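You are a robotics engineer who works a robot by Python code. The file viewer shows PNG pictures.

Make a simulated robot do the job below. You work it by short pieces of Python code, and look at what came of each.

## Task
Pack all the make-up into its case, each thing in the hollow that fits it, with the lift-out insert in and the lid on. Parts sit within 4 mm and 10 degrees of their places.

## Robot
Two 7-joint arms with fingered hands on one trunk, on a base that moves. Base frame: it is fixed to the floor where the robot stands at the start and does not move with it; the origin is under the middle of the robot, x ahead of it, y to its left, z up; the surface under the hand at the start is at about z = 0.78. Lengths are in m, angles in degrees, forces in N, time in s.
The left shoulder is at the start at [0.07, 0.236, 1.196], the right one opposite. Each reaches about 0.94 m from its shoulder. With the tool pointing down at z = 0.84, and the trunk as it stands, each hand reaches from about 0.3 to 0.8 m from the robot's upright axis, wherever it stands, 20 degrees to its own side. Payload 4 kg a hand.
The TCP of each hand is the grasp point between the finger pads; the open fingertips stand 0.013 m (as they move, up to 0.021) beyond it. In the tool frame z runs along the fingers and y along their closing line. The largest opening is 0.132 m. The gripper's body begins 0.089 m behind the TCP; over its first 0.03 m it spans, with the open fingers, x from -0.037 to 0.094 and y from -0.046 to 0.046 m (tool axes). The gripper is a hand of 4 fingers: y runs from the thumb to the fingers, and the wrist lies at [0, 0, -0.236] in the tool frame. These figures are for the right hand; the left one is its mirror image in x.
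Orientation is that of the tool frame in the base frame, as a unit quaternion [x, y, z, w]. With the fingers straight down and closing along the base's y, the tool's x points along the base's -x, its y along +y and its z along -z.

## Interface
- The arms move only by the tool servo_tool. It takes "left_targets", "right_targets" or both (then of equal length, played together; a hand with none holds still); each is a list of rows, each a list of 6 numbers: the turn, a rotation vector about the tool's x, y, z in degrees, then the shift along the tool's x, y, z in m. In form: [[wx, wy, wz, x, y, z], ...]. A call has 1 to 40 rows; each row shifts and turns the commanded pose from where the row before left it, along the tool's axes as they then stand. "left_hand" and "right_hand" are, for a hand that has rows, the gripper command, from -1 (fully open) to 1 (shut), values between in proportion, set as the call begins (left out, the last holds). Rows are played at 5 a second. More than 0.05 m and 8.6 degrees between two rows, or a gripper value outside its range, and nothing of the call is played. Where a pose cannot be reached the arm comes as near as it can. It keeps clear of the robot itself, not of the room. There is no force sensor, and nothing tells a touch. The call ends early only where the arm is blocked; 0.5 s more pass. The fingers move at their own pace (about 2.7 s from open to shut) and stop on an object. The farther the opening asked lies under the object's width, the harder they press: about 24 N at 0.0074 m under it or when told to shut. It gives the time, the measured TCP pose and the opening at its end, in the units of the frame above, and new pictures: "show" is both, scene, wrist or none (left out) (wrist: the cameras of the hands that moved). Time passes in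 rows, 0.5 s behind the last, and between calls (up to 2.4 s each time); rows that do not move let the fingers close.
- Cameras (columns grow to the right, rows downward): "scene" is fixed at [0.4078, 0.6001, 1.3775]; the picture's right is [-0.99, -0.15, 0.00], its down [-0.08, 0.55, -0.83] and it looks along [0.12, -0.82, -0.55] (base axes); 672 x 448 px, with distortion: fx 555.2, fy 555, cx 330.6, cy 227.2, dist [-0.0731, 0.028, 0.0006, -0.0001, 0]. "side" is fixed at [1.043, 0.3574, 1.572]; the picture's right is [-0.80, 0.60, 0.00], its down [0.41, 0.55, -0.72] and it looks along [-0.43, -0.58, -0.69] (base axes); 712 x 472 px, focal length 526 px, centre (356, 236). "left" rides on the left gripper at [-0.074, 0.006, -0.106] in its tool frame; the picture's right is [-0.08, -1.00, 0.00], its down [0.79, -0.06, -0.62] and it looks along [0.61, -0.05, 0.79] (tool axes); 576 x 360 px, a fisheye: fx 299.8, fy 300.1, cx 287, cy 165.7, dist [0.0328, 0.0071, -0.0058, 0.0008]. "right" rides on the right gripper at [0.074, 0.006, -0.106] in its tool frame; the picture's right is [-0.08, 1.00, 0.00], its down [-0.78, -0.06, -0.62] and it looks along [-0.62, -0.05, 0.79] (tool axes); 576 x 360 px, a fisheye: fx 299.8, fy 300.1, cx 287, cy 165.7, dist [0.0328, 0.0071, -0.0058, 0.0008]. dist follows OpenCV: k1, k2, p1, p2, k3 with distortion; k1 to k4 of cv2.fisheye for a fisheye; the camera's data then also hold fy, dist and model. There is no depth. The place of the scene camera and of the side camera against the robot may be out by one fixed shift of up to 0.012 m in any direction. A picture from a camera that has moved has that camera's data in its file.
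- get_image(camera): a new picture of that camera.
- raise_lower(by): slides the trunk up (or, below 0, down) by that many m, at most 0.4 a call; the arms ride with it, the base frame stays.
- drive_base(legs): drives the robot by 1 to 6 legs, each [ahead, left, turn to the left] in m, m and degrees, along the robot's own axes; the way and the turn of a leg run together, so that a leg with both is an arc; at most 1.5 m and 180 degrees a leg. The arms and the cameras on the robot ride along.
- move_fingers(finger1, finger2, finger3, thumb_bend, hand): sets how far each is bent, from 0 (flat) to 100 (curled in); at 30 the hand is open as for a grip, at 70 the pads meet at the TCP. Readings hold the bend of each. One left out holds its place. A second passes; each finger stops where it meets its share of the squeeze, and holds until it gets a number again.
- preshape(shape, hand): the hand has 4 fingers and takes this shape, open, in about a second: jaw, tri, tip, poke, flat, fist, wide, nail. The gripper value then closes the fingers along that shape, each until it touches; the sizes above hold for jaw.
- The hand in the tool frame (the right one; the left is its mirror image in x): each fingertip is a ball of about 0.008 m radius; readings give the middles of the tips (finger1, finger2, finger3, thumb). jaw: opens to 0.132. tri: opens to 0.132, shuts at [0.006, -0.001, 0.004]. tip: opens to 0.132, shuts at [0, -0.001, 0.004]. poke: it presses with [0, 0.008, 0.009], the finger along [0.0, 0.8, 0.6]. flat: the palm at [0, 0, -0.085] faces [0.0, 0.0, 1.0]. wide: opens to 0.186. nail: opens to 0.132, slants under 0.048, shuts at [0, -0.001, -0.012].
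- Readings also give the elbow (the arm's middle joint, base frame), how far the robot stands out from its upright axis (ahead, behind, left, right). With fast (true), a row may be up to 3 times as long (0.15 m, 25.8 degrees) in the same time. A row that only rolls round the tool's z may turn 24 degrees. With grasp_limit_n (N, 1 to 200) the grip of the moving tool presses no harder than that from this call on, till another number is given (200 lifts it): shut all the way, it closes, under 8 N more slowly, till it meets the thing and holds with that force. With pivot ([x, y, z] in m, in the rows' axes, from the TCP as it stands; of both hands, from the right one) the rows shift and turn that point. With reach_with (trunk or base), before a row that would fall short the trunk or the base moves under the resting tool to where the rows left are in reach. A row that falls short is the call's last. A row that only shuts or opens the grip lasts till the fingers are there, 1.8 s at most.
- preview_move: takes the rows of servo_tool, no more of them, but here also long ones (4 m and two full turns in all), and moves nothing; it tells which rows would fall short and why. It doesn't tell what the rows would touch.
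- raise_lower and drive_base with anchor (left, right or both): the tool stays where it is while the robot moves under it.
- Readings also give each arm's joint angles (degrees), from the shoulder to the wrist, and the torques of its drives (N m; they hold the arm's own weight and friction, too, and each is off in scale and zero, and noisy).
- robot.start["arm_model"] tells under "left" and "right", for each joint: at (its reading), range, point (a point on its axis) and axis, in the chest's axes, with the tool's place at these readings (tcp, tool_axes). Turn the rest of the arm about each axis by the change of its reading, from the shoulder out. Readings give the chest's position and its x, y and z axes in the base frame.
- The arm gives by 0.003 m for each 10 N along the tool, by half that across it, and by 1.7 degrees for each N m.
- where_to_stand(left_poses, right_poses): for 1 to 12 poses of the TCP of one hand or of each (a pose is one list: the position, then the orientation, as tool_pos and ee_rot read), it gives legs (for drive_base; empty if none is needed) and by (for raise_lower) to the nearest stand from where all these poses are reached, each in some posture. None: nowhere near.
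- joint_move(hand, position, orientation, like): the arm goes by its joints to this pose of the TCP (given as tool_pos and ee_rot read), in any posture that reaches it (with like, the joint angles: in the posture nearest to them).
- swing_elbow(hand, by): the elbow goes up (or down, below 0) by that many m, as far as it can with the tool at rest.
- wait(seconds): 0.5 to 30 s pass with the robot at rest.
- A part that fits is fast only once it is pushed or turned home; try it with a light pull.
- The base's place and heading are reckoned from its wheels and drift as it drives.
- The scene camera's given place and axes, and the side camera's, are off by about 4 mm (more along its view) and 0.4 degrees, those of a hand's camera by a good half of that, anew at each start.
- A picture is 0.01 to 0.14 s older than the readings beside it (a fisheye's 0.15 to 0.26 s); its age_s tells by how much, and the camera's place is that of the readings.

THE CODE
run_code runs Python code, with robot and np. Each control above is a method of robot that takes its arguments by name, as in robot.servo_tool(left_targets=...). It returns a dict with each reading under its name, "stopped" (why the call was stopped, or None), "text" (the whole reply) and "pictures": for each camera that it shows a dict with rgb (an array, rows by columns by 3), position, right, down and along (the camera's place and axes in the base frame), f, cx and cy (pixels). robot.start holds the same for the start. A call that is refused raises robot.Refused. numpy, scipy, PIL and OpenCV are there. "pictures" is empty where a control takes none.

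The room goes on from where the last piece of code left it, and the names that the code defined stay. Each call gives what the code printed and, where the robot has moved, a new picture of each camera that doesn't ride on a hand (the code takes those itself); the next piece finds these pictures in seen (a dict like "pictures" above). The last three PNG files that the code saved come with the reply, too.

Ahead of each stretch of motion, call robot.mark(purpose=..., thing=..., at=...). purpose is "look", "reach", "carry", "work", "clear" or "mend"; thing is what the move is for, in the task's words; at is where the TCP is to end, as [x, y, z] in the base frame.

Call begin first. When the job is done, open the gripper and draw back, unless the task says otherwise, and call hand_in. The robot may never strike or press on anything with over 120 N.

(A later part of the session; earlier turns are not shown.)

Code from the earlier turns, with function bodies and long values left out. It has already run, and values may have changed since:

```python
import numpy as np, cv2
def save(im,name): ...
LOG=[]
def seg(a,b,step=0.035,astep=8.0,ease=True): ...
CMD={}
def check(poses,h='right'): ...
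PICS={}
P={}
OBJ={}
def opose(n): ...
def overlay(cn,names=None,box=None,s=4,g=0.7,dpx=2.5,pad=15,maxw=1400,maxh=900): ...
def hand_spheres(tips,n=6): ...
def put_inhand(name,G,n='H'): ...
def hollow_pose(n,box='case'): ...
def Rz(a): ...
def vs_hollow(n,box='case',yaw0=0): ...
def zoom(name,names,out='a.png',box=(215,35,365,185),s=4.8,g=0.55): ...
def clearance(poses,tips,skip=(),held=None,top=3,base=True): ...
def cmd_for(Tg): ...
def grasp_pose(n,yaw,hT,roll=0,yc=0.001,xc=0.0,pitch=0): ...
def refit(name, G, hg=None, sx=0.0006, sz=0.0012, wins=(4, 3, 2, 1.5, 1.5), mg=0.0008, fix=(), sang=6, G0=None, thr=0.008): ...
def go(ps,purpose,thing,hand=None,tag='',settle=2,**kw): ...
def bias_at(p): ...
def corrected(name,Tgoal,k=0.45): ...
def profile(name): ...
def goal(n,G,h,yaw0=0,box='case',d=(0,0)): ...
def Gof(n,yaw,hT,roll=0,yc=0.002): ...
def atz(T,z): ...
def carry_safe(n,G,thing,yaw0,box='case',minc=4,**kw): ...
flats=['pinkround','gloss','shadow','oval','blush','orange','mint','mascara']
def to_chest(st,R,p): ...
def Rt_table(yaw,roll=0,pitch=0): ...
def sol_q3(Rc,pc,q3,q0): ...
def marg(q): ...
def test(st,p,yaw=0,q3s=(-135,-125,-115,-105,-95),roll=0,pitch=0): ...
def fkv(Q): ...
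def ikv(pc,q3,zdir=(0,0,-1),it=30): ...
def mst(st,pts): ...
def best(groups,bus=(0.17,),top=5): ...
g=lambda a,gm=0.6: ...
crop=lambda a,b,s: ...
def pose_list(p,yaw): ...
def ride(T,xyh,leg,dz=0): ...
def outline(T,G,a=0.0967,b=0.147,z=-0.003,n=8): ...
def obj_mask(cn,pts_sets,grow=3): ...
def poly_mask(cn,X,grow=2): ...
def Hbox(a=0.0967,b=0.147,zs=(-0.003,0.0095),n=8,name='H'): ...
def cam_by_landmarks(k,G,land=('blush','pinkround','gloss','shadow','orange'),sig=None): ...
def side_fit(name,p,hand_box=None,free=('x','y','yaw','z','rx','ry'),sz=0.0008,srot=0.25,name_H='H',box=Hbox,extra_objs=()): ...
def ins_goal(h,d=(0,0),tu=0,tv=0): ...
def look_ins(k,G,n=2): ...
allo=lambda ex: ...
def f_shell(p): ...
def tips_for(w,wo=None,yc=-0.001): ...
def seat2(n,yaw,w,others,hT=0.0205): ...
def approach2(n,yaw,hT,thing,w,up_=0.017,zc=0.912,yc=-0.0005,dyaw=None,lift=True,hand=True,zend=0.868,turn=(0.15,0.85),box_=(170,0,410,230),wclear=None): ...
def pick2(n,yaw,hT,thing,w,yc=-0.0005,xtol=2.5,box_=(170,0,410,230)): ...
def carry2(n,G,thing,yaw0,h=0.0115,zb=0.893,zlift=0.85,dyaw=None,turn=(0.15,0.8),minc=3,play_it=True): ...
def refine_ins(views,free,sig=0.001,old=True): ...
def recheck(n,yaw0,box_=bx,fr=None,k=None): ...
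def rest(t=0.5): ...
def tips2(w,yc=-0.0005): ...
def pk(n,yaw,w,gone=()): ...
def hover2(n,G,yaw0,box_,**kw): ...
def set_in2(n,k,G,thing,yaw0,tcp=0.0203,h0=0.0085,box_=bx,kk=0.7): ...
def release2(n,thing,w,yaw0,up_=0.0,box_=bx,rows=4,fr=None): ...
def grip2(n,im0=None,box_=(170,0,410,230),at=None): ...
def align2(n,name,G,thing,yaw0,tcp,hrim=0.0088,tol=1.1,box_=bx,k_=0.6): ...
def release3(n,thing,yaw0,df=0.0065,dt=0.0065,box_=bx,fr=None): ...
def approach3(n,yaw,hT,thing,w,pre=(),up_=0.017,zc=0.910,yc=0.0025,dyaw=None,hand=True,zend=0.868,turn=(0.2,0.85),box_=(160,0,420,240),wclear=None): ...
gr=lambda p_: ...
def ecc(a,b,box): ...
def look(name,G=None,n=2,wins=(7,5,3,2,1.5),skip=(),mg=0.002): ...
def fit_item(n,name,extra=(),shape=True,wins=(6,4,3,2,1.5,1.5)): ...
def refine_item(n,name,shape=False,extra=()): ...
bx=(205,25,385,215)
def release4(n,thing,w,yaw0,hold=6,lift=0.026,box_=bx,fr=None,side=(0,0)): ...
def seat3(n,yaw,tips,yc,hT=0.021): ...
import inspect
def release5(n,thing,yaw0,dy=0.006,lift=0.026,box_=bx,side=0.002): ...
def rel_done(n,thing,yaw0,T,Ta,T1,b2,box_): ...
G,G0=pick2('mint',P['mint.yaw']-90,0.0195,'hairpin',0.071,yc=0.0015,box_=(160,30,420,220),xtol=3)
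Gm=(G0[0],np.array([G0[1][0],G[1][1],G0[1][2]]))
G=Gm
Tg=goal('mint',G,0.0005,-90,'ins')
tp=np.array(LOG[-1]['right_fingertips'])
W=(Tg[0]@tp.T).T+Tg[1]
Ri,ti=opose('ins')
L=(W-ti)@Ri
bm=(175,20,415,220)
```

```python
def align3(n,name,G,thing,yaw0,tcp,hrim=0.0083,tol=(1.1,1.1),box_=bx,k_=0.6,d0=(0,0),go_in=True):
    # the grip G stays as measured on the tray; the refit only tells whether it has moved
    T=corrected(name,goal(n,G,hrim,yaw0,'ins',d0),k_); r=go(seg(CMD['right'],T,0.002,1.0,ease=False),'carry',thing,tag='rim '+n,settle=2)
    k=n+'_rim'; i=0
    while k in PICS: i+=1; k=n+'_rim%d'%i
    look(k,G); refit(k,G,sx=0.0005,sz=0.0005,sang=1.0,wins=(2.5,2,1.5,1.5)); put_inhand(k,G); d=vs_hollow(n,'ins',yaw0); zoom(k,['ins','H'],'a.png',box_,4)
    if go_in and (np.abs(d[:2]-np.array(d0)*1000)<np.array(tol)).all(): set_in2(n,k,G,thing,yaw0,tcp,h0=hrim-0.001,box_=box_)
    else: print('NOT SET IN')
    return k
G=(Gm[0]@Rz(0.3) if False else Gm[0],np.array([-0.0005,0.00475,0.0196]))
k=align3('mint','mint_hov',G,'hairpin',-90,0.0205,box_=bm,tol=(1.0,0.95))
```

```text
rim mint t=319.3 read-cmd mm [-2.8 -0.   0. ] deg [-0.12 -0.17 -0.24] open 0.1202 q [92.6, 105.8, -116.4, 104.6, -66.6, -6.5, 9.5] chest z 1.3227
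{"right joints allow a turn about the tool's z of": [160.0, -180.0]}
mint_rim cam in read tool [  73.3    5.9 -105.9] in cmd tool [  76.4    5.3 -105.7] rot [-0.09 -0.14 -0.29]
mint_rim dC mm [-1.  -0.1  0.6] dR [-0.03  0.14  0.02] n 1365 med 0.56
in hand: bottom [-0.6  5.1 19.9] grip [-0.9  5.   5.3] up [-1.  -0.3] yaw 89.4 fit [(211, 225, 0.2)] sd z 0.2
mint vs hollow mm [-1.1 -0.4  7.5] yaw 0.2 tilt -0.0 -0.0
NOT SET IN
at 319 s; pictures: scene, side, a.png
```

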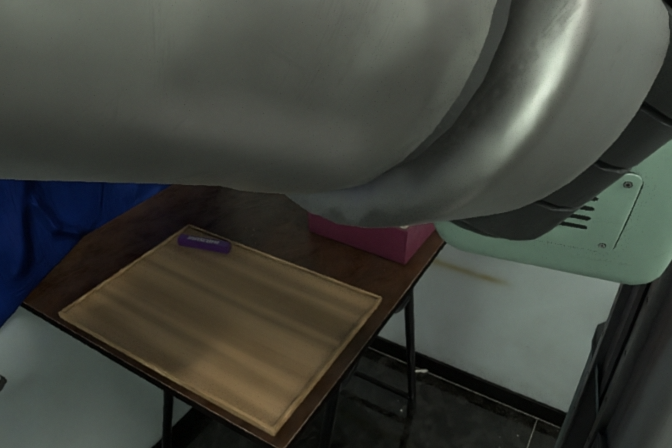

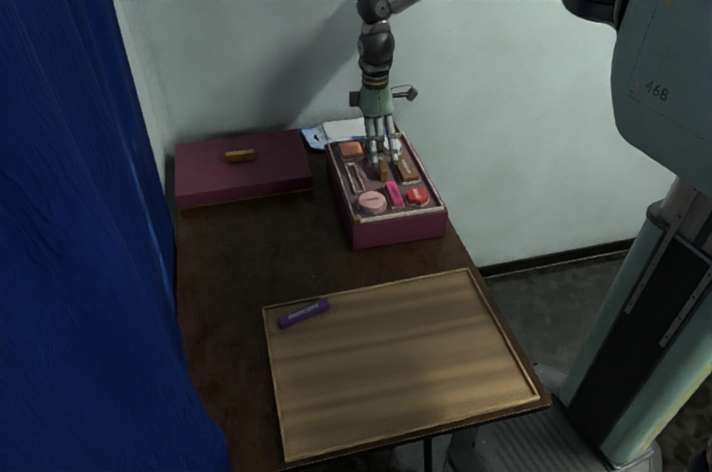

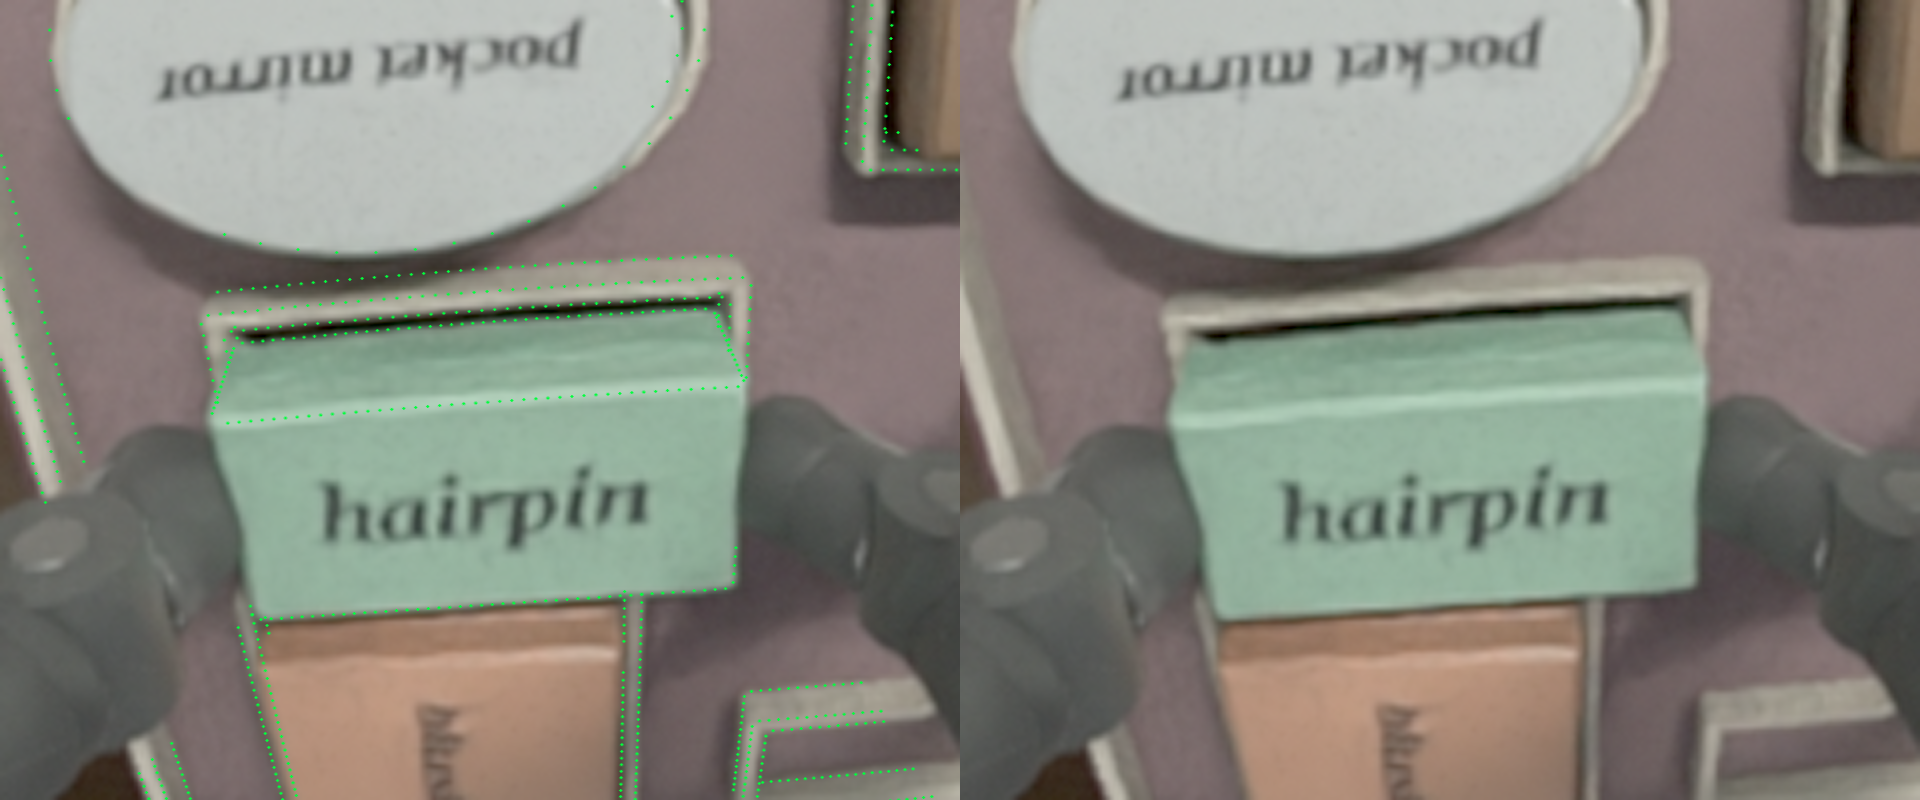

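```python
G2=set_in2('mint',k,G,'hairpin',-90,0.0205,h0=0.0078,box_=bm,kk=0.9)
```

```text
in mint t=320.6 read-cmd mm [-1.1 -0.1  0.4] deg [-0.22  0.01 -0.05] open 0.1202 q [92.1, 105.0, -117.5, 104.0, -65.1, -6.4, 10.1] chest z 1.3227
{"right joints allow a turn about the tool's z of": [160.0, -180.0]}
mint_in cam in read tool [  74.2    6.4 -106.7] in cmd tool [  75.2    5.8 -107.2] rot [-0.18 -0.02 -0.1 ]
mint_in dC mm [-1.1  1.1  0.8] dR [-0.11  0.13 -0.15] n 1437 med 0.48
aim h 0.9; if unmoved in the hand: mint vs hollow mm [-0.5  0.8  1.2] yaw -0.3 tilt -0.0 0.0
in hand: bottom [ 0.2  4.7 19.4] grip [-0.4  4.7  4.8] up [-2.5 -0. ] yaw 89.6 fit [(157, 166, 0.21)] sd z 0.3
mint vs hollow mm [-1.2  0.8  1.4] yaw -0.3 tilt 0.0 2.5
at 321 s; pictures: scene, side, b.png
```

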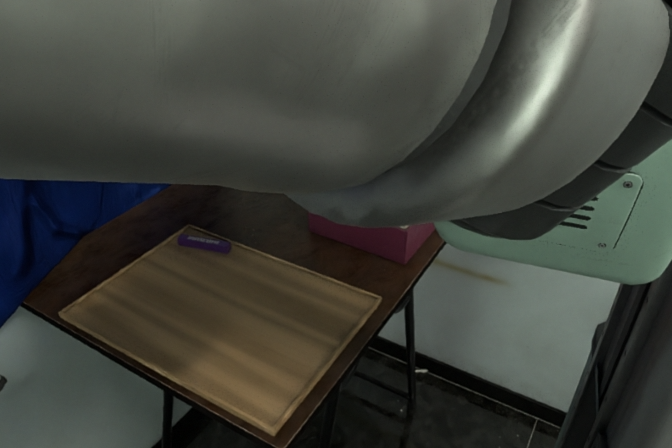

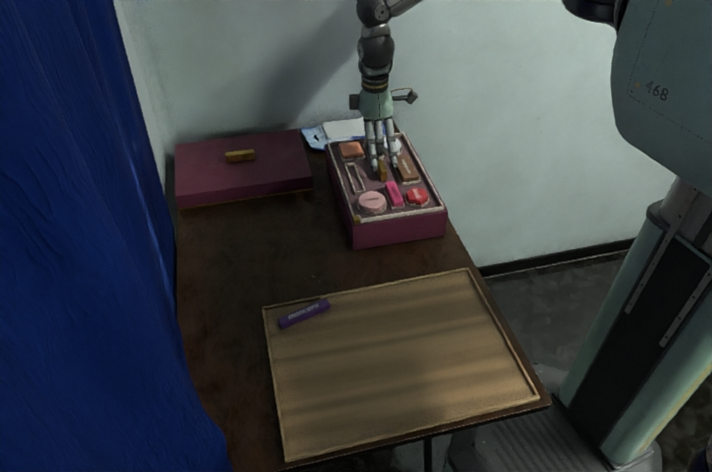

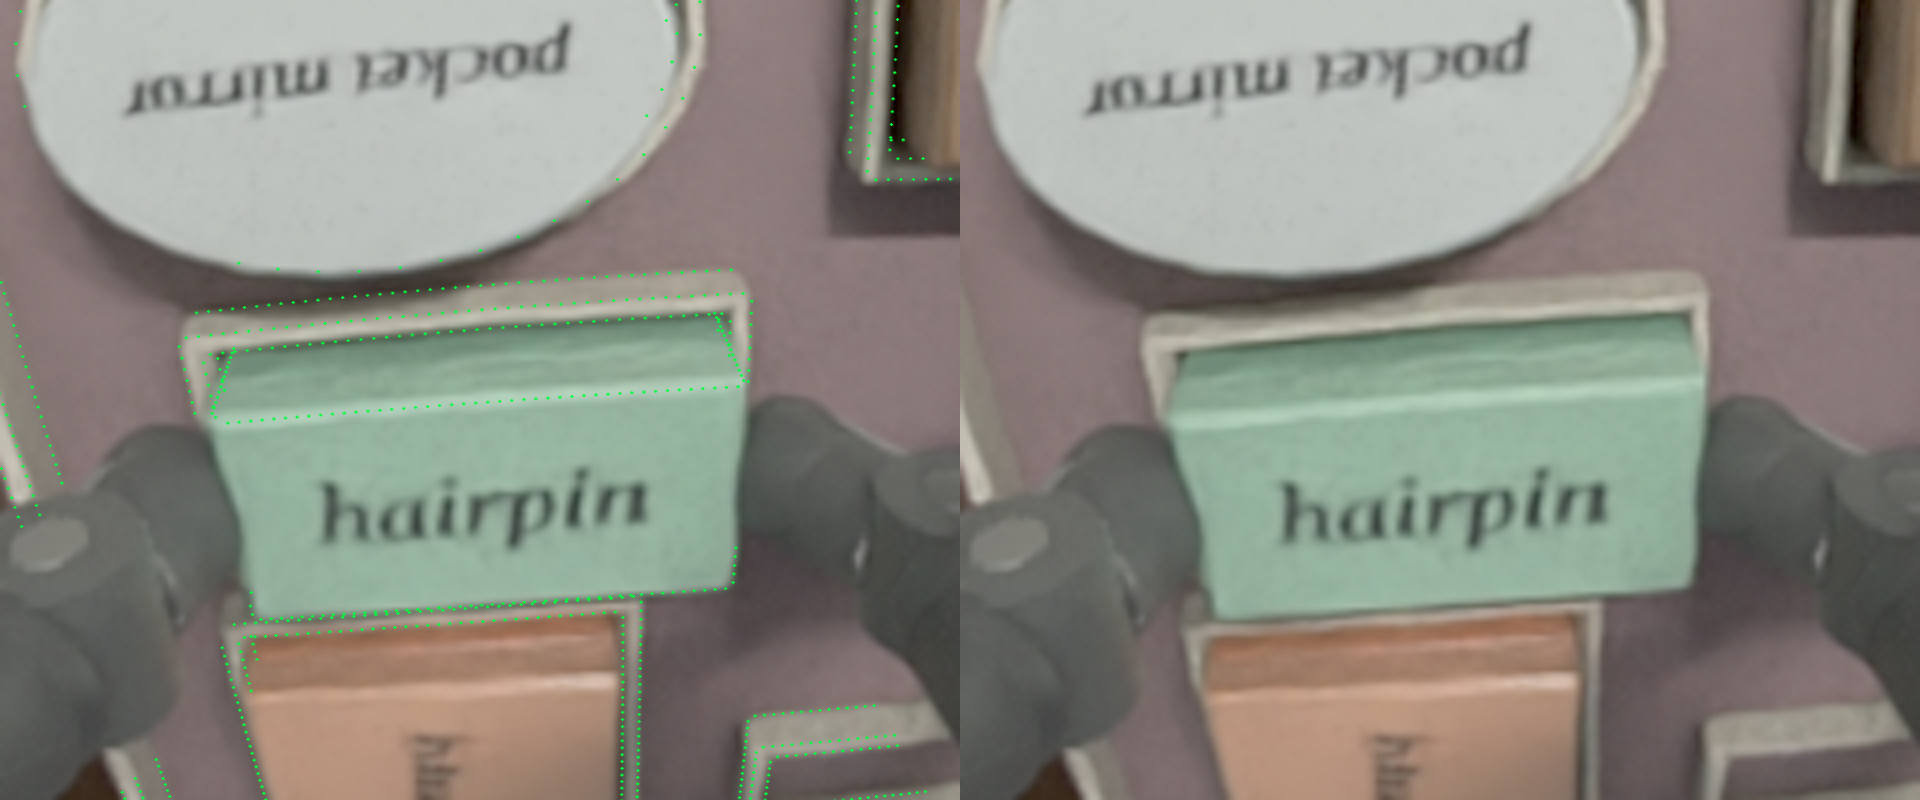

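```python
T,Ta,T1,b2=release5('mint','hairpin',-90,side=0.001,lift=0.028)
rel_done('mint','hairpin',-90,T,Ta,T1,round(b2)-0.5,(170,0,410,200))
```

```text
[('ins:mint:f4', 1.2, 0), ('shadow_p::f1', 10.9, 0), ('shell:wall:f4', 11.4, 0), ('orange_p::f4', 19.8, 0), ('oval_p::f4', 20.5, 0)] bend 48.24193287329547
release mint t 321.5 [[23.1, 101.9, -12.3], [1.1, 45.1, 5.9], [-22.9, 102.0, -11.9], [0.3, -31.2, 3.8]] [2.0, 48.0, 2.0, 58.0] 0.121
lift mint t=322.6 read-cmd mm [-1.1  0.6  0.1] deg [-0.13 -0.13 -0.05] open 0.1201 q [92.3, 107.0, -112.1, 106.2, -70.8, -6.0, 10.7] chest z 1.3227
{"right joints allow a turn about the tool's z of": [160.0, -180.0]}
[[23.1, 101.6, -11.2], [1.1, 45.1, 5.9], [-22.6, 101.0, -10.2], [-0.7, -30.8, 5.1]]
mint_rel cam in read tool [  74.2    6.7 -107.2] in cmd tool [  75.6    6.9 -107.2] rot [-0.05 -0.14 -0.07]
mint_rel dC mm [-1.  -0.2 -0.4] dR [0.08 0.16 0.02] n 1506 med 0.52
mint placed: off mm [-1.   1.3  0. ] yaw 0.1 tilt 0.0 0.0 [(172, 174, 0.40391275052169084)]
mint placed: off mm [-0.7  0.9  0.8] yaw -0.6 tilt -1.6 -4.0 [(172, 174, 0.21027266873981343)]
at 323 s; pictures: scene, side, c.png
```

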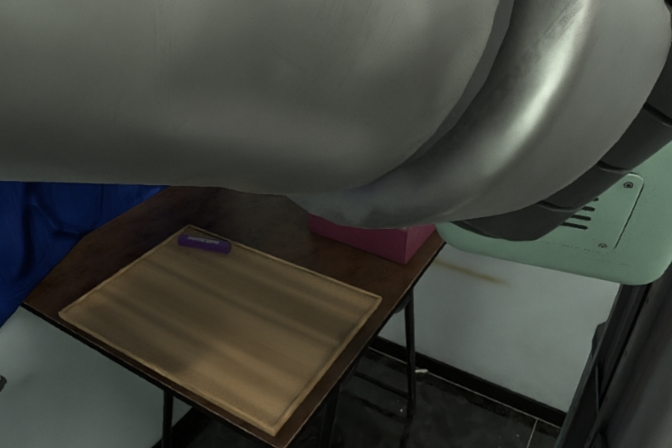

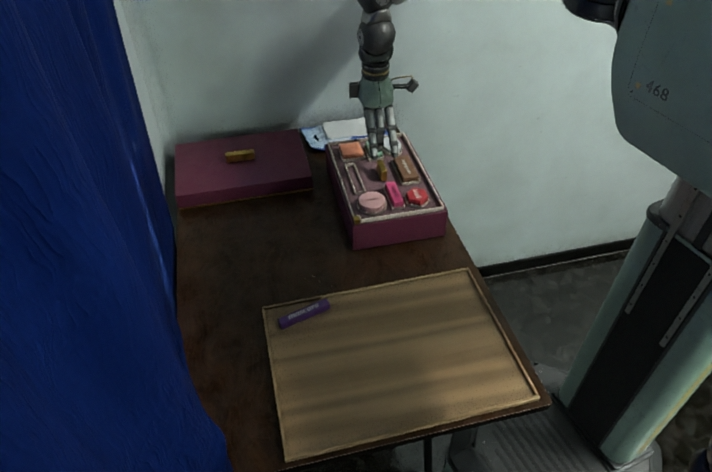

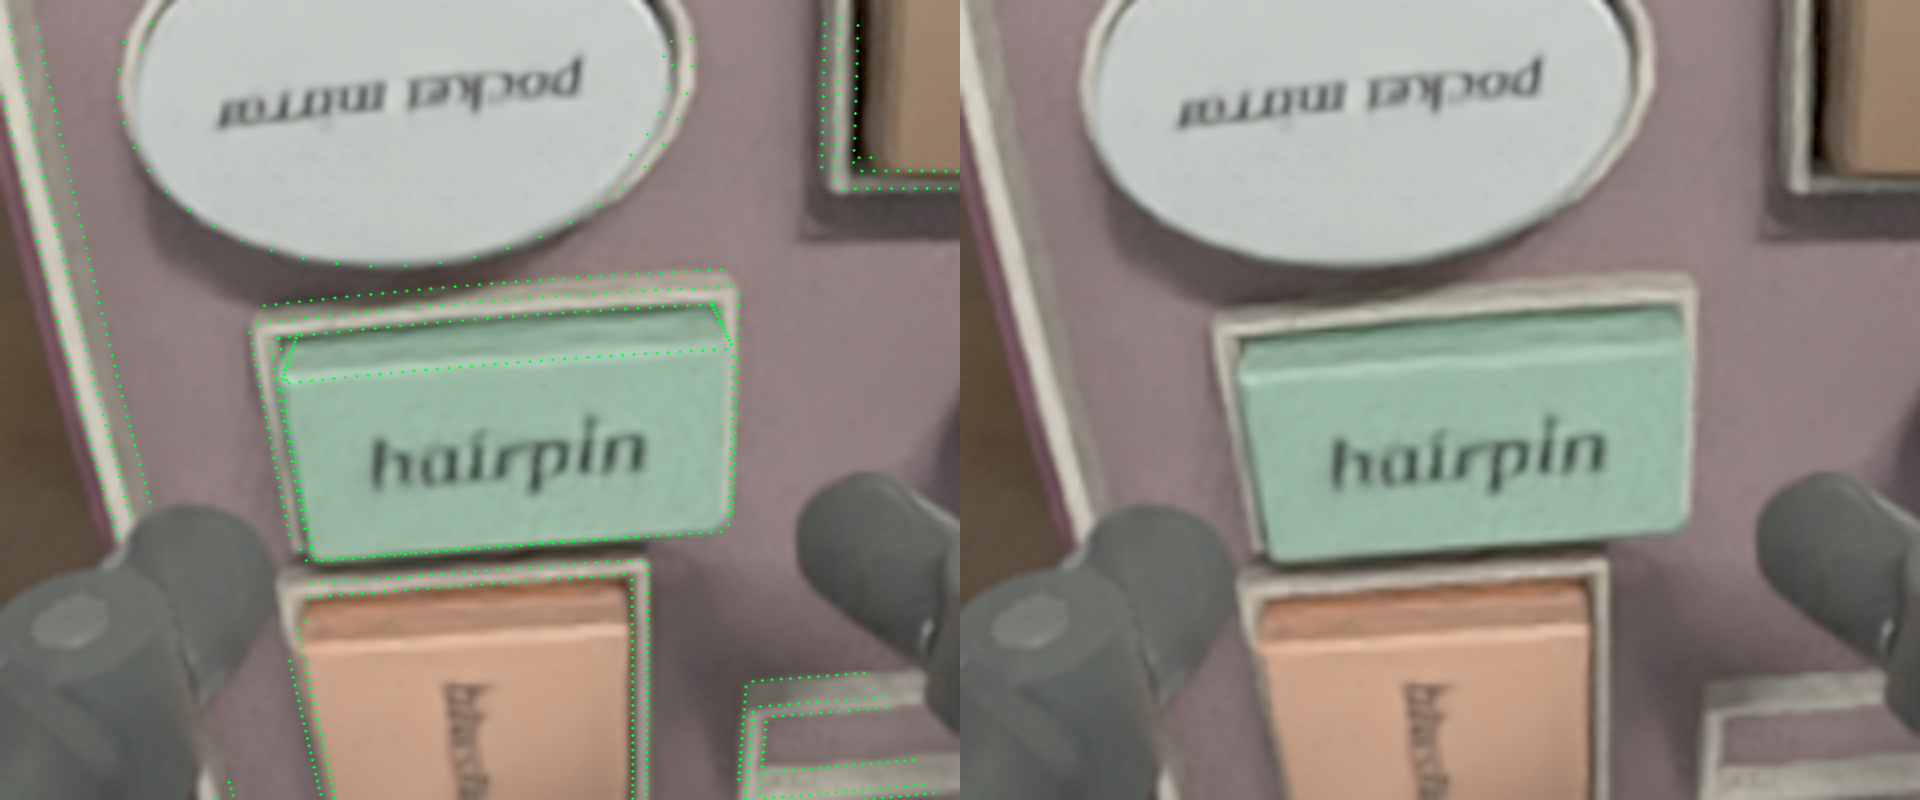

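```python
r=approach3('mascara',P['mascara.yaw'],0.0175,'mascara',0.033,yc=0.0015,box_=(150,0,430,280))
```

```text
17 clear [('mascara::f2', 10.8, 14), ('ins:handle:f2', 24.4, 0), ('orange_p::f4', 27.1, 0), ('pinkround_p::f2', 27.2, 3)] | at grasp [('ins:edge:f4', 171.0, 0)]
pre mascara t=327.2 read-cmd mm [-2.   1.6  0.9] deg [-0.12 -0.11  0.15] open 0.0329 q [81.2, 33.5, -112.8, 75.4, -61.2, -0.5, 38.8] chest z 1.3278
{"right joints allow a turn about the tool's z of": [150.0, -220.0]}
[[22.8, 98.5, -8.6], [-0.3, 24.5, 4.7], [-22.6, 101.0, -10.2], [0.0, -25.7, 3.4]]
mascara_pre cam in read tool [  74.4    4.9 -106.4] in cmd tool [  76.1    6.9 -107.2] rot [-0.1  -0.14  0.07]
[(258, 260, 0.1544649474918355)]
mascara {'x': 777.5, 'y': 112.9, 'yaw': 15.7, 'a': 100.3, 'b': 16.0, 'h': 15.2}
mascara in tool mm [-0.1  0.8 21.1] tool yaw 15.4 tool z [ 0.006  0.001 -1.   ]
at 327 s; pictures: scene, side, a.png
```

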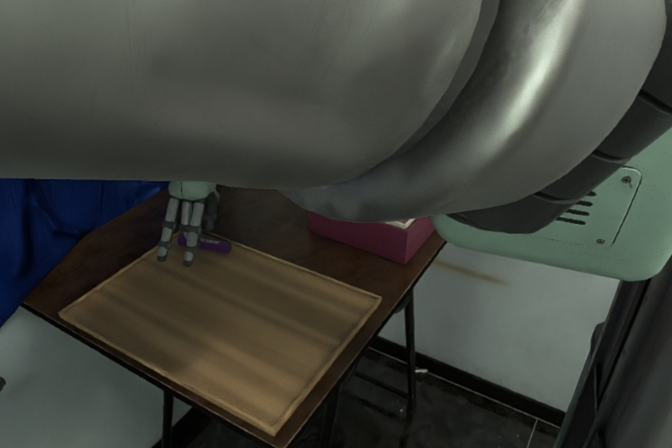

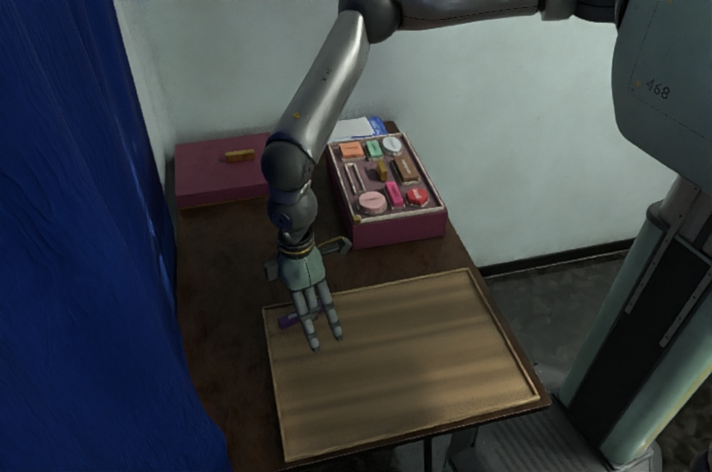

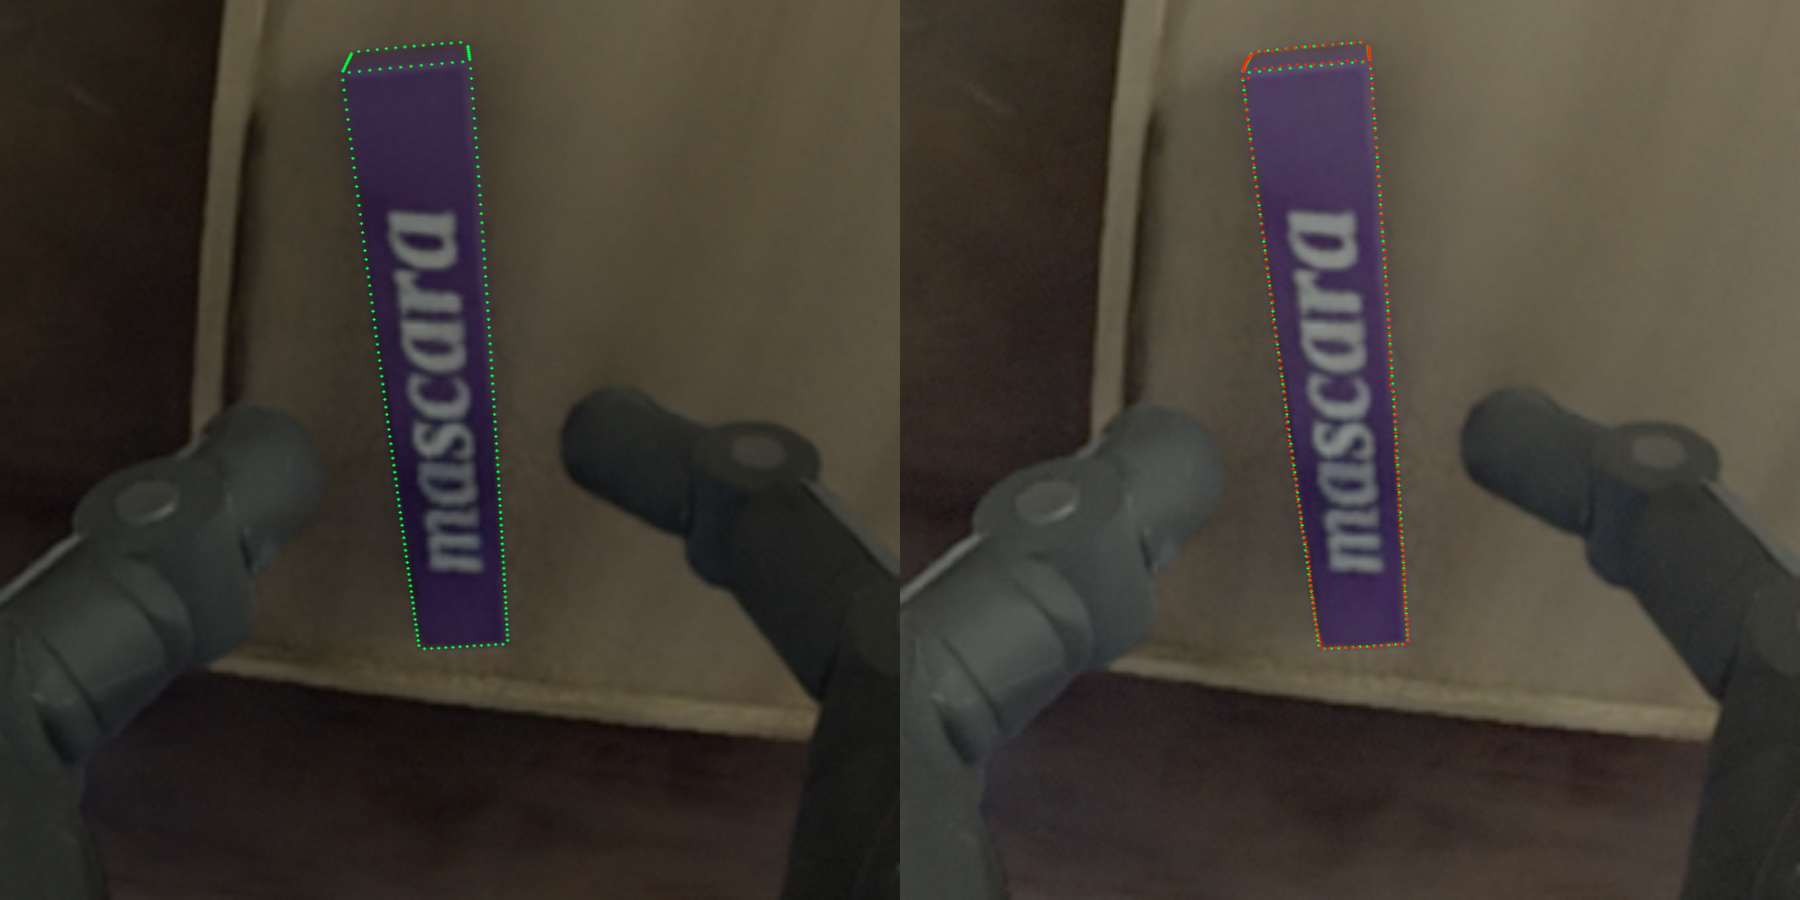

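```python
print([(k,round(float(P[k]),4)) for k in P if k.startswith('tray.')], OBJ['tray'].keys(), OBJ['tray']['zp'], P[OBJ['tray']['zp']] if isinstance(OBJ['tray']['zp'],str) else None, OBJ['mascara']['zp'], opose('mascara')[1], opose('tray')[1])
Tg=grasp_pose('mascara',P['mascara.yaw'],0.0175,0,0.0015); tp=np.array(LOG[-1]['right_fingertips']); W=(Tg[0]@tp.T).T+Tg[1]
Rt_,tt_=opose('tray'); print(np.round((W-tt_)@Rt_*1000,1))
save(overlay('mascara_pre',['tray','mascara'],(130,0,430,260),4,g=0.7),'a.png')
```

```text
[('tray.x', 0.6411), ('tray.y', 0.2248), ('tray.yaw', 0.2962), ('tray.a', 0.4216), ('tray.b', 0.3018), ('tray.h', 0.0045), ('tray.t', 0.0048)] dict_keys(['fn', 'shape', 'zp']) g.zt 0.7848682630946889 g.zt [0.777 0.113 0.785] [0.641 0.225 0.785]
[[  88.1  -25.1   26.1]
 [ 130.   -90.4   12.8]
 [ 131.2  -10.7   27.7]
 [ 143.  -138.8   14.1]]
at 327 s; pictures: a.png
```

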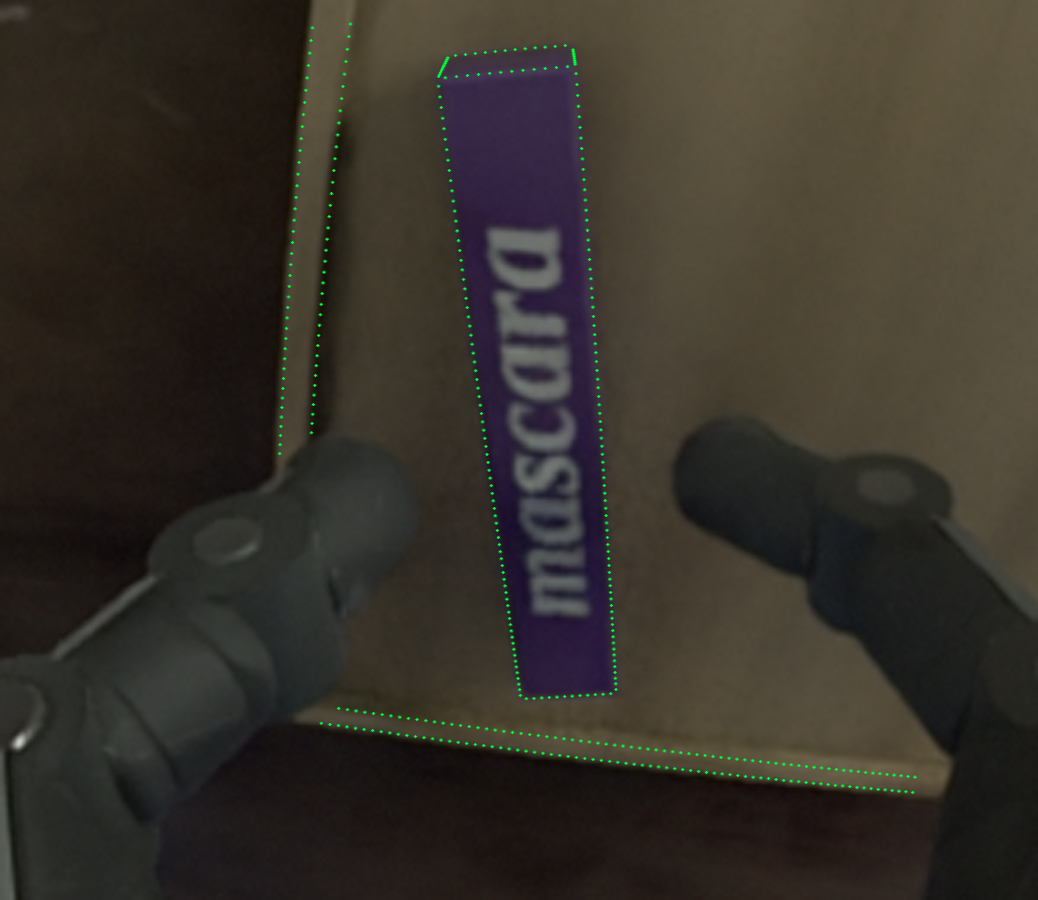

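```python
bk=(165,0,415,230)
G,G0=pick2('mascara',P['mascara.yaw'],0.0175,'mascara',0.033,yc=0.0005,box_=bk,xtol=2.5)
```

```text
clear [('mascara::f4', 8.1, 3), ('mascara::f2', 10.0, 0), ('ins:edge:f4', 174.5, 0)]
at mascara t=328.6 read-cmd mm [-2.4  0.1 -0.2] deg [-0.2  -0.13 -0.2 ] open 0.0329 q [79.5, 32.5, -113.2, 73.1, -59.7, -0.5, 37.4] chest z 1.3278
{"right joints allow a turn about the tool's z of": [150.0, -220.0]}
mascara_at cam in read tool [  74.9    5.1 -108. ] in cmd tool [  77.4    5.2 -107.6] rot [-0.03 -0.17 -0.28]
[(286, 290, 0.21689491236318922)]
mascara {'x': 777.5, 'y': 114.0, 'yaw': 15.6, 'a': 100.7, 'b': 16.0, 'h': 15.4}
mascara in tool mm [-1.   1.9  4.8] tool yaw 15.8 tool z [ 0.004 -0.001 -1.   ]
pinch t 329.9 [[23.4, 102.9, -13.0], [0.1, 16.6, 4.0], [-22.6, 101.0, -10.2], [-0.4, -12.9, 3.0]] [0.0, 65.0, 1.0, 68.0] 0.104
mascara_grip cam in read tool [  74.9    5.2 -108. ] in cmd tool [  77.5    5.3 -107.8] rot [-0.03 -0.18 -0.26]
in hand: bottom [-1.   2.7 17.1] grip [-1.1  2.8  4.8] up [-0.1  0.4] yaw 179.8 fit [(254, 254, 0.18)] sd z 0.4
at 330 s; pictures: scene, side, a.png
```

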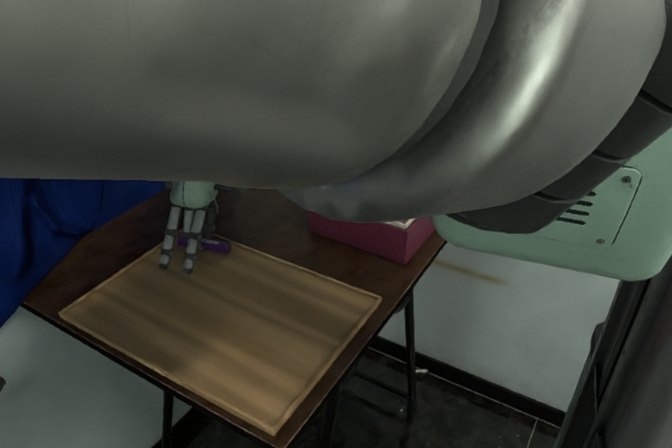

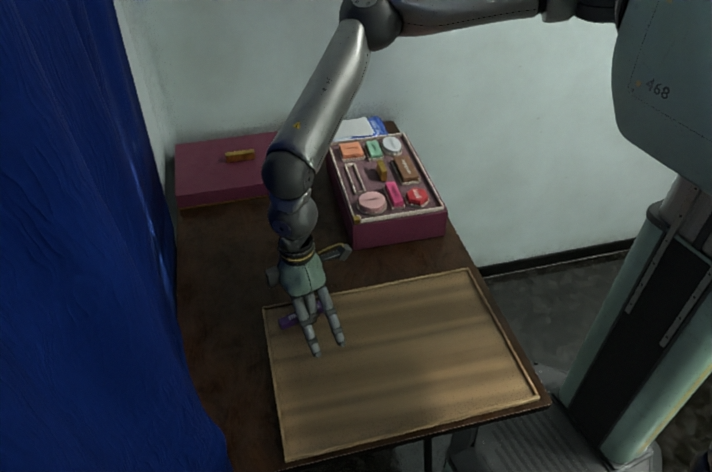

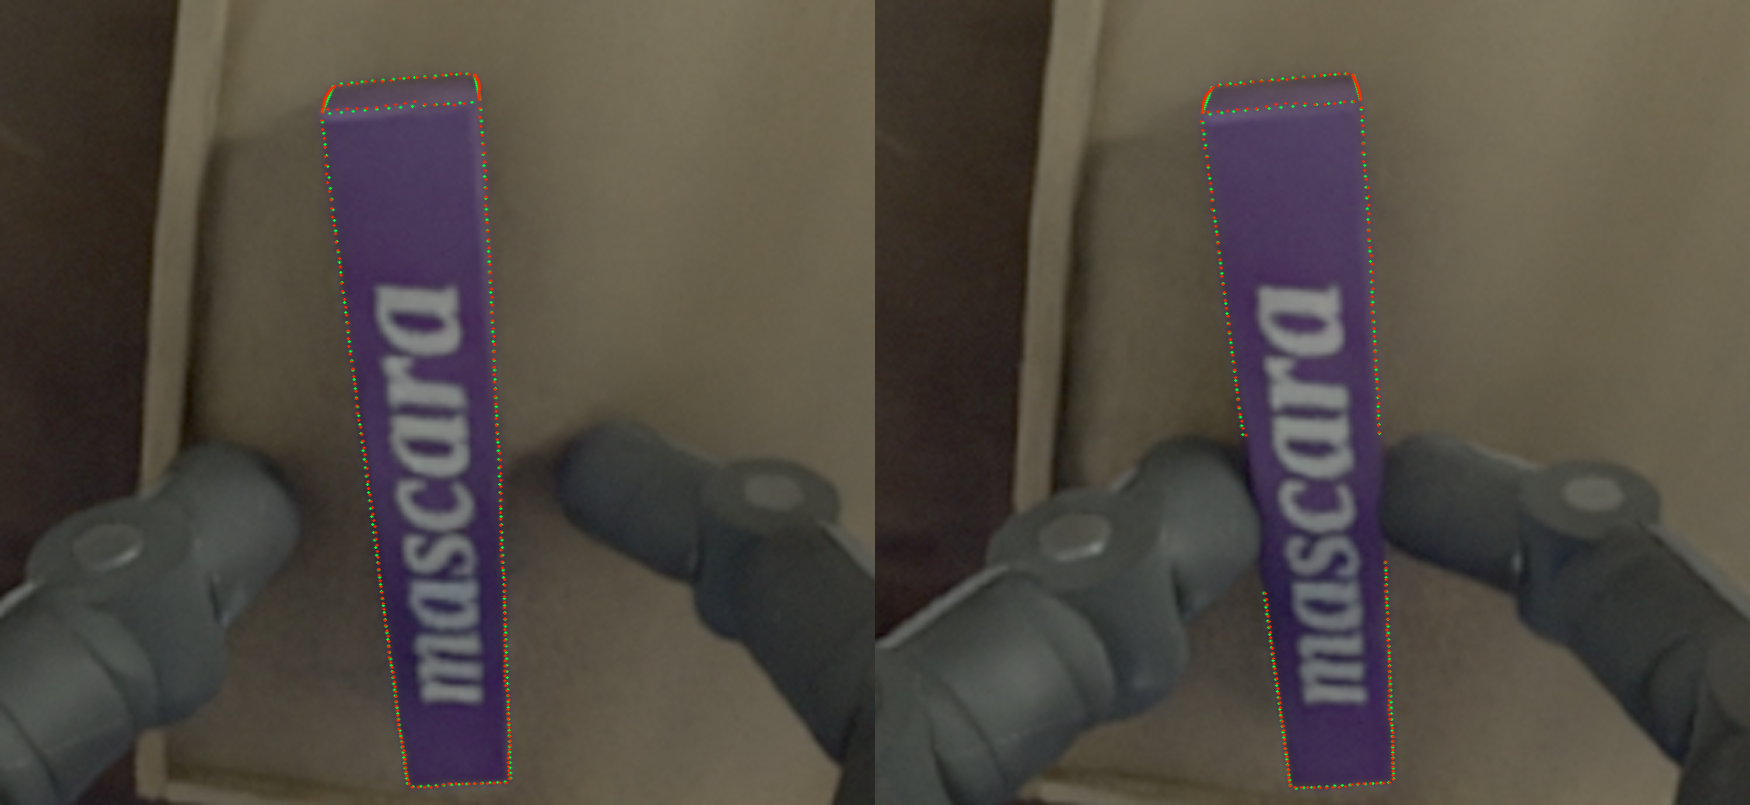

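```python
carry2('mascara',G,'mascara',90,zb=0.890,h=0.0115,play_it=False)
Tg=goal('mascara',G,0.003,90,'ins'); tp=np.array(LOG[-1]['right_fingertips'])
W=(Tg[0]@tp.T).T+Tg[1]; Ri,ti=opose('ins'); print(np.round((W-ti)@Ri*1000,1)); print(hollow_pose('mascara','ins')[1],[(k,round(P[k]*1000,1)) for k in P if k.startswith('ins.mascara')])
print(check([cmd_for(Tg)]))
```

```text
21 end yaw -91.0 [-0.4 -0.1 -0. ] clear [('ins:mascara:held', 3.8, 19), ('shell:wall:held', 14.4, 19), ('pinkround_p::held', 19.6, 18), ('orange_p::held', 25.7, 19), ('shell:key:held', 27.4, 13)]
seated [('ins:mascara:f4', 1.3, 0), ('shell:wall:f4', 11.2, 0), ('gloss_p::f4', 48.5, 0), ('shadow_p::f4', 58.4, 0), ('mint_p::f4', 59.4, 0)]
[[-161.9  -24.4   33.7]
 [ -75.7   -1.3   16.2]
 [-159.9   21.6   31. ]
 [ -46.2   -0.9   17. ]]
[ 0.606 -0.189  0.851] [('ins.mascaraa', np.float64(102.2)), ('ins.mascarab', np.float64(18.9)), ('ins.mascarax', np.float64(-61.9)), ('ins.mascaray', np.float64(-0.2))]
every row is in reach
at 330 s; pictures: scene, side
```

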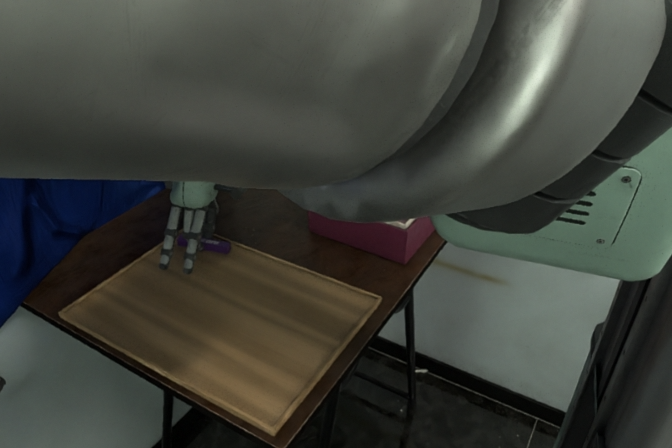

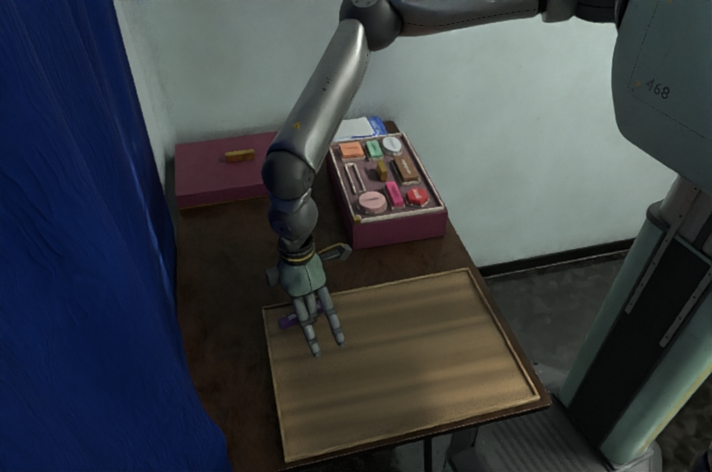

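```python
hs=hand_spheres(LOG[-1]['right_fingertips']); hs=np.array(hs) if not isinstance(hs,tuple) else hs
try:
    S=np.array(hs); Wp=(Tg[0]@S[:,:3].T).T+Tg[1]; L=(Wp-ti)@Ri
    dd=np.linalg.norm(np.maximum(np.abs(L-[0,0,0.0155])-[0.0061,0.0217,0.0156],0),axis=1)-S[:,3]; print('handle gap',dd.min()*1000)
except Exception as e: print(e,type(hs)); raise
if dd.min()>0.004:
    carry2('mascara',G,'mascara',90,zb=0.890,h=0.0115)
    G1,d=hover2('mascara',G,90,(170,0,410,240))
```

```text
handle gap 15.062838750519978
21 end yaw -91.0 [-0.4 -0.1 -0. ] clear [('ins:mascara:held', 3.8, 19), ('shell:wall:held', 14.4, 19), ('pinkround_p::held', 19.6, 18), ('orange_p::held', 25.7, 19), ('shell:key:held', 27.4, 13)]
seated [('ins:mascara:f4', 1.3, 0), ('shell:wall:f4', 11.2, 0), ('gloss_p::f4', 48.5, 0), ('shadow_p::f4', 58.4, 0), ('mint_p::f4', 59.4, 0)]
hover mascara t=335.2 read-cmd mm [-2.9 -1.8  0.7] deg [-0.04 -0.05 -0.36] open 0.1039 q [78.5, 90.7, -104.3, 108.7, -64.9, -8.2, 118.1] chest z 1.3262
{"right joints allow a turn about the tool's z of": [50.0, -290.0]}
mascara_hov cam in read tool [  75.1    5.6 -105.4] in cmd tool [  73.4    2.2 -106. ] rot [ 0.07 -0.01 -0.44]
mascara_hov dC mm [-1.9 -1.6  1. ] dR [ 0.03 -0.01 -0.09] n 1674 med 0.61
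in hand: bottom [-1.4  3.4 18.1] grip [-1.3  3.5  6. ] up [0.5 0.3] yaw 179.7 fit [(253, 253, 0.28)] sd z 0.3
mascara vs hollow mm [-1.6 -2.  10. ] yaw 0.2 tilt -0.8 0.2
at 335 s; pictures: scene, side, a.png
```

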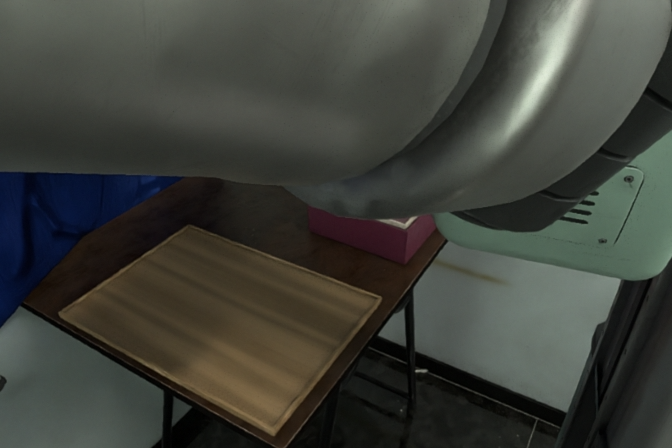

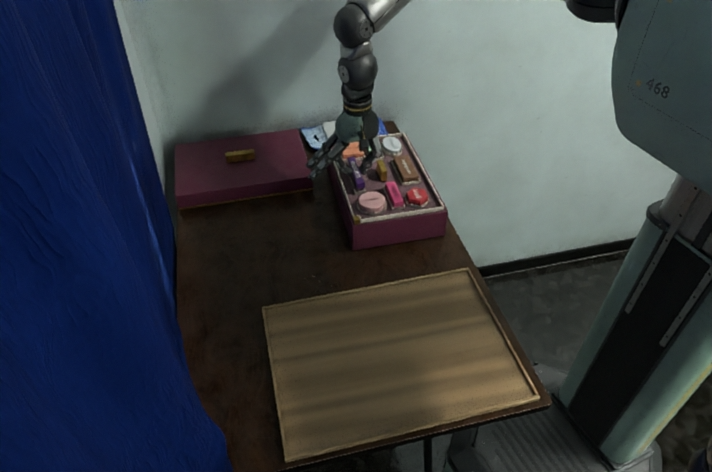

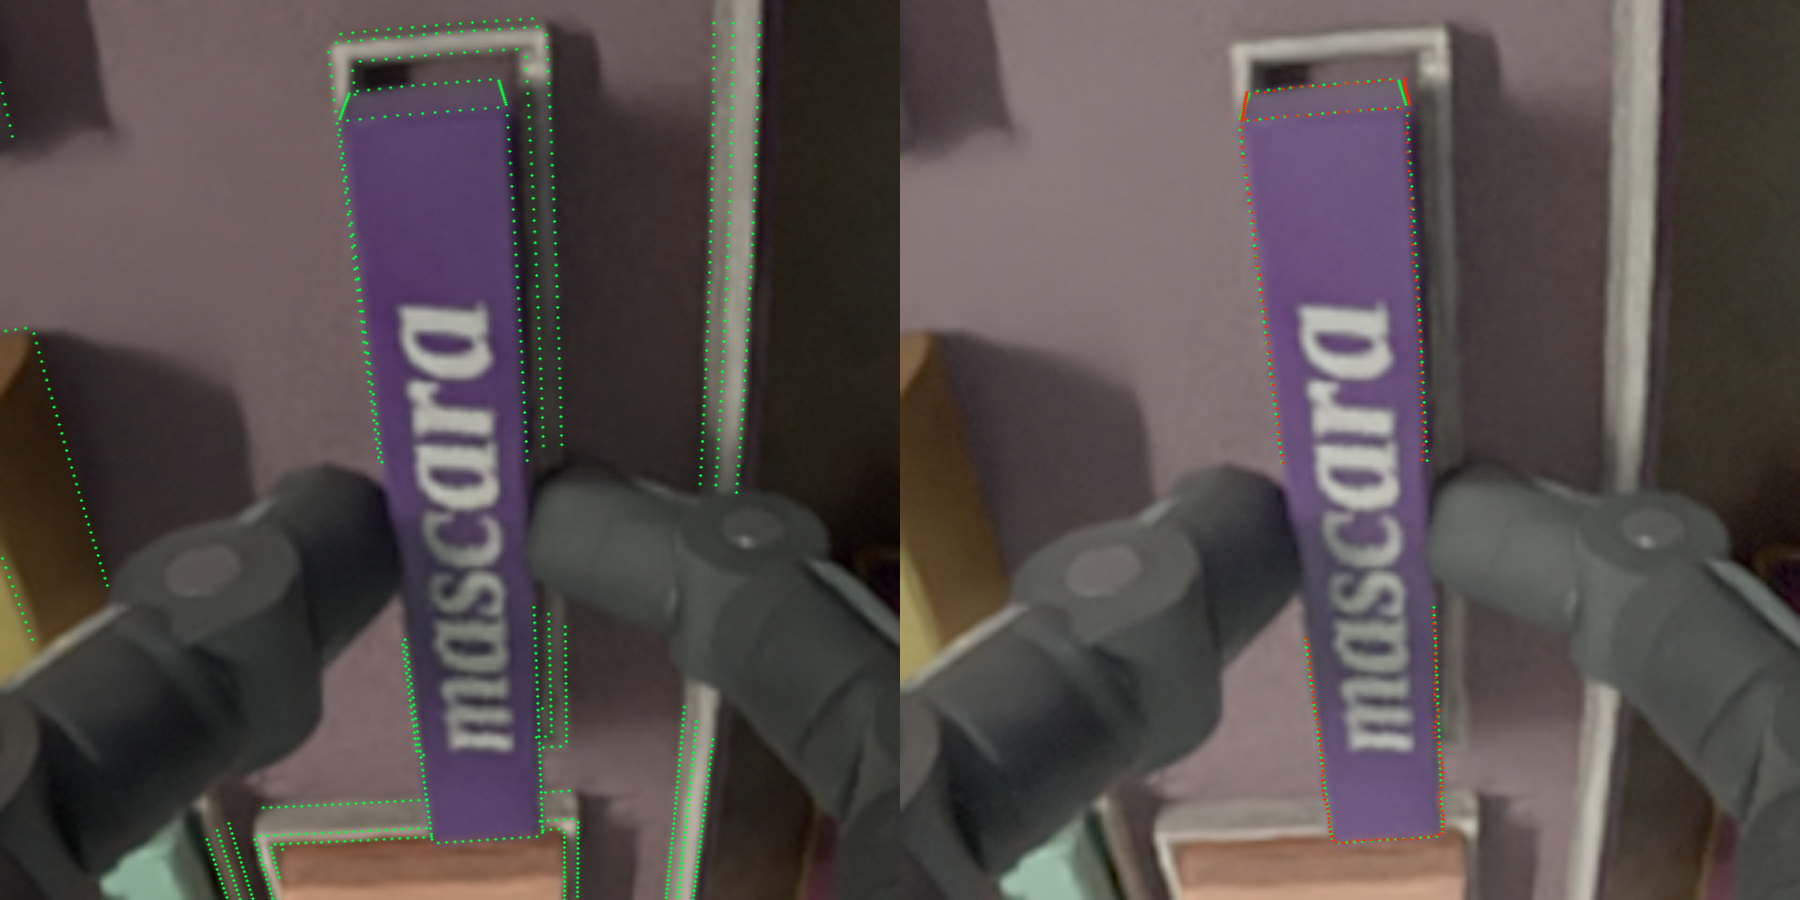

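```python
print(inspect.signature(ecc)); 
A=PICS['mascara_grip']['rgb']; B=PICS['mascara_hov']['rgb']
bb=(250,10,330,235)
save(np.hstack([g(crop(A,bb,4),0.6),g(crop(B,bb,4),0.8),overlay('mascara_hov',['H'],bb,4,g=0.8)]),'a.png')
import cv2
def ecc_shift(A,B,box,mode=cv2.MOTION_EUCLIDEAN):
    a=cv2.cvtColor(np.float32(A),cv2.COLOR_RGB2GRAY); b=cv2.cvtColor(np.float32(B),cv2.COLOR_RGB2GRAY); x0,y0,x1,y1=box
    w=np.array([[1,0,x0],[0,1,y0]],np.float32); cc,w=cv2.findTransformECC(a[y0:y1,x0:x1].copy(),b,w,mode,(3,200,1e-6),None,1)
    c=np.array([(x1-x0)/2,(y1-y0)/2,1]); return round(cc,3),np.round(w@c-[x0+c[0],y0+c[1]],2),np.round(w[:,:2],4).tolist()
print(ecc_shift(A,B,(272,76,300,125),cv2.MOTION_TRANSLATION),ecc_shift(A,B,(284,170,304,205),cv2.MOTION_TRANSLATION))
print(LOG[-1]['right_fingertips'])
```

```text
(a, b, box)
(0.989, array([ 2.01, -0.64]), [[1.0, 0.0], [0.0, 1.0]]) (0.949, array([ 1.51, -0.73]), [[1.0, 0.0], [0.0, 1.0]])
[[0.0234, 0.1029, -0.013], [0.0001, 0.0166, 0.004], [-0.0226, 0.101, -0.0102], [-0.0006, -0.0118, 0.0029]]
at 335 s; pictures: a.png
```

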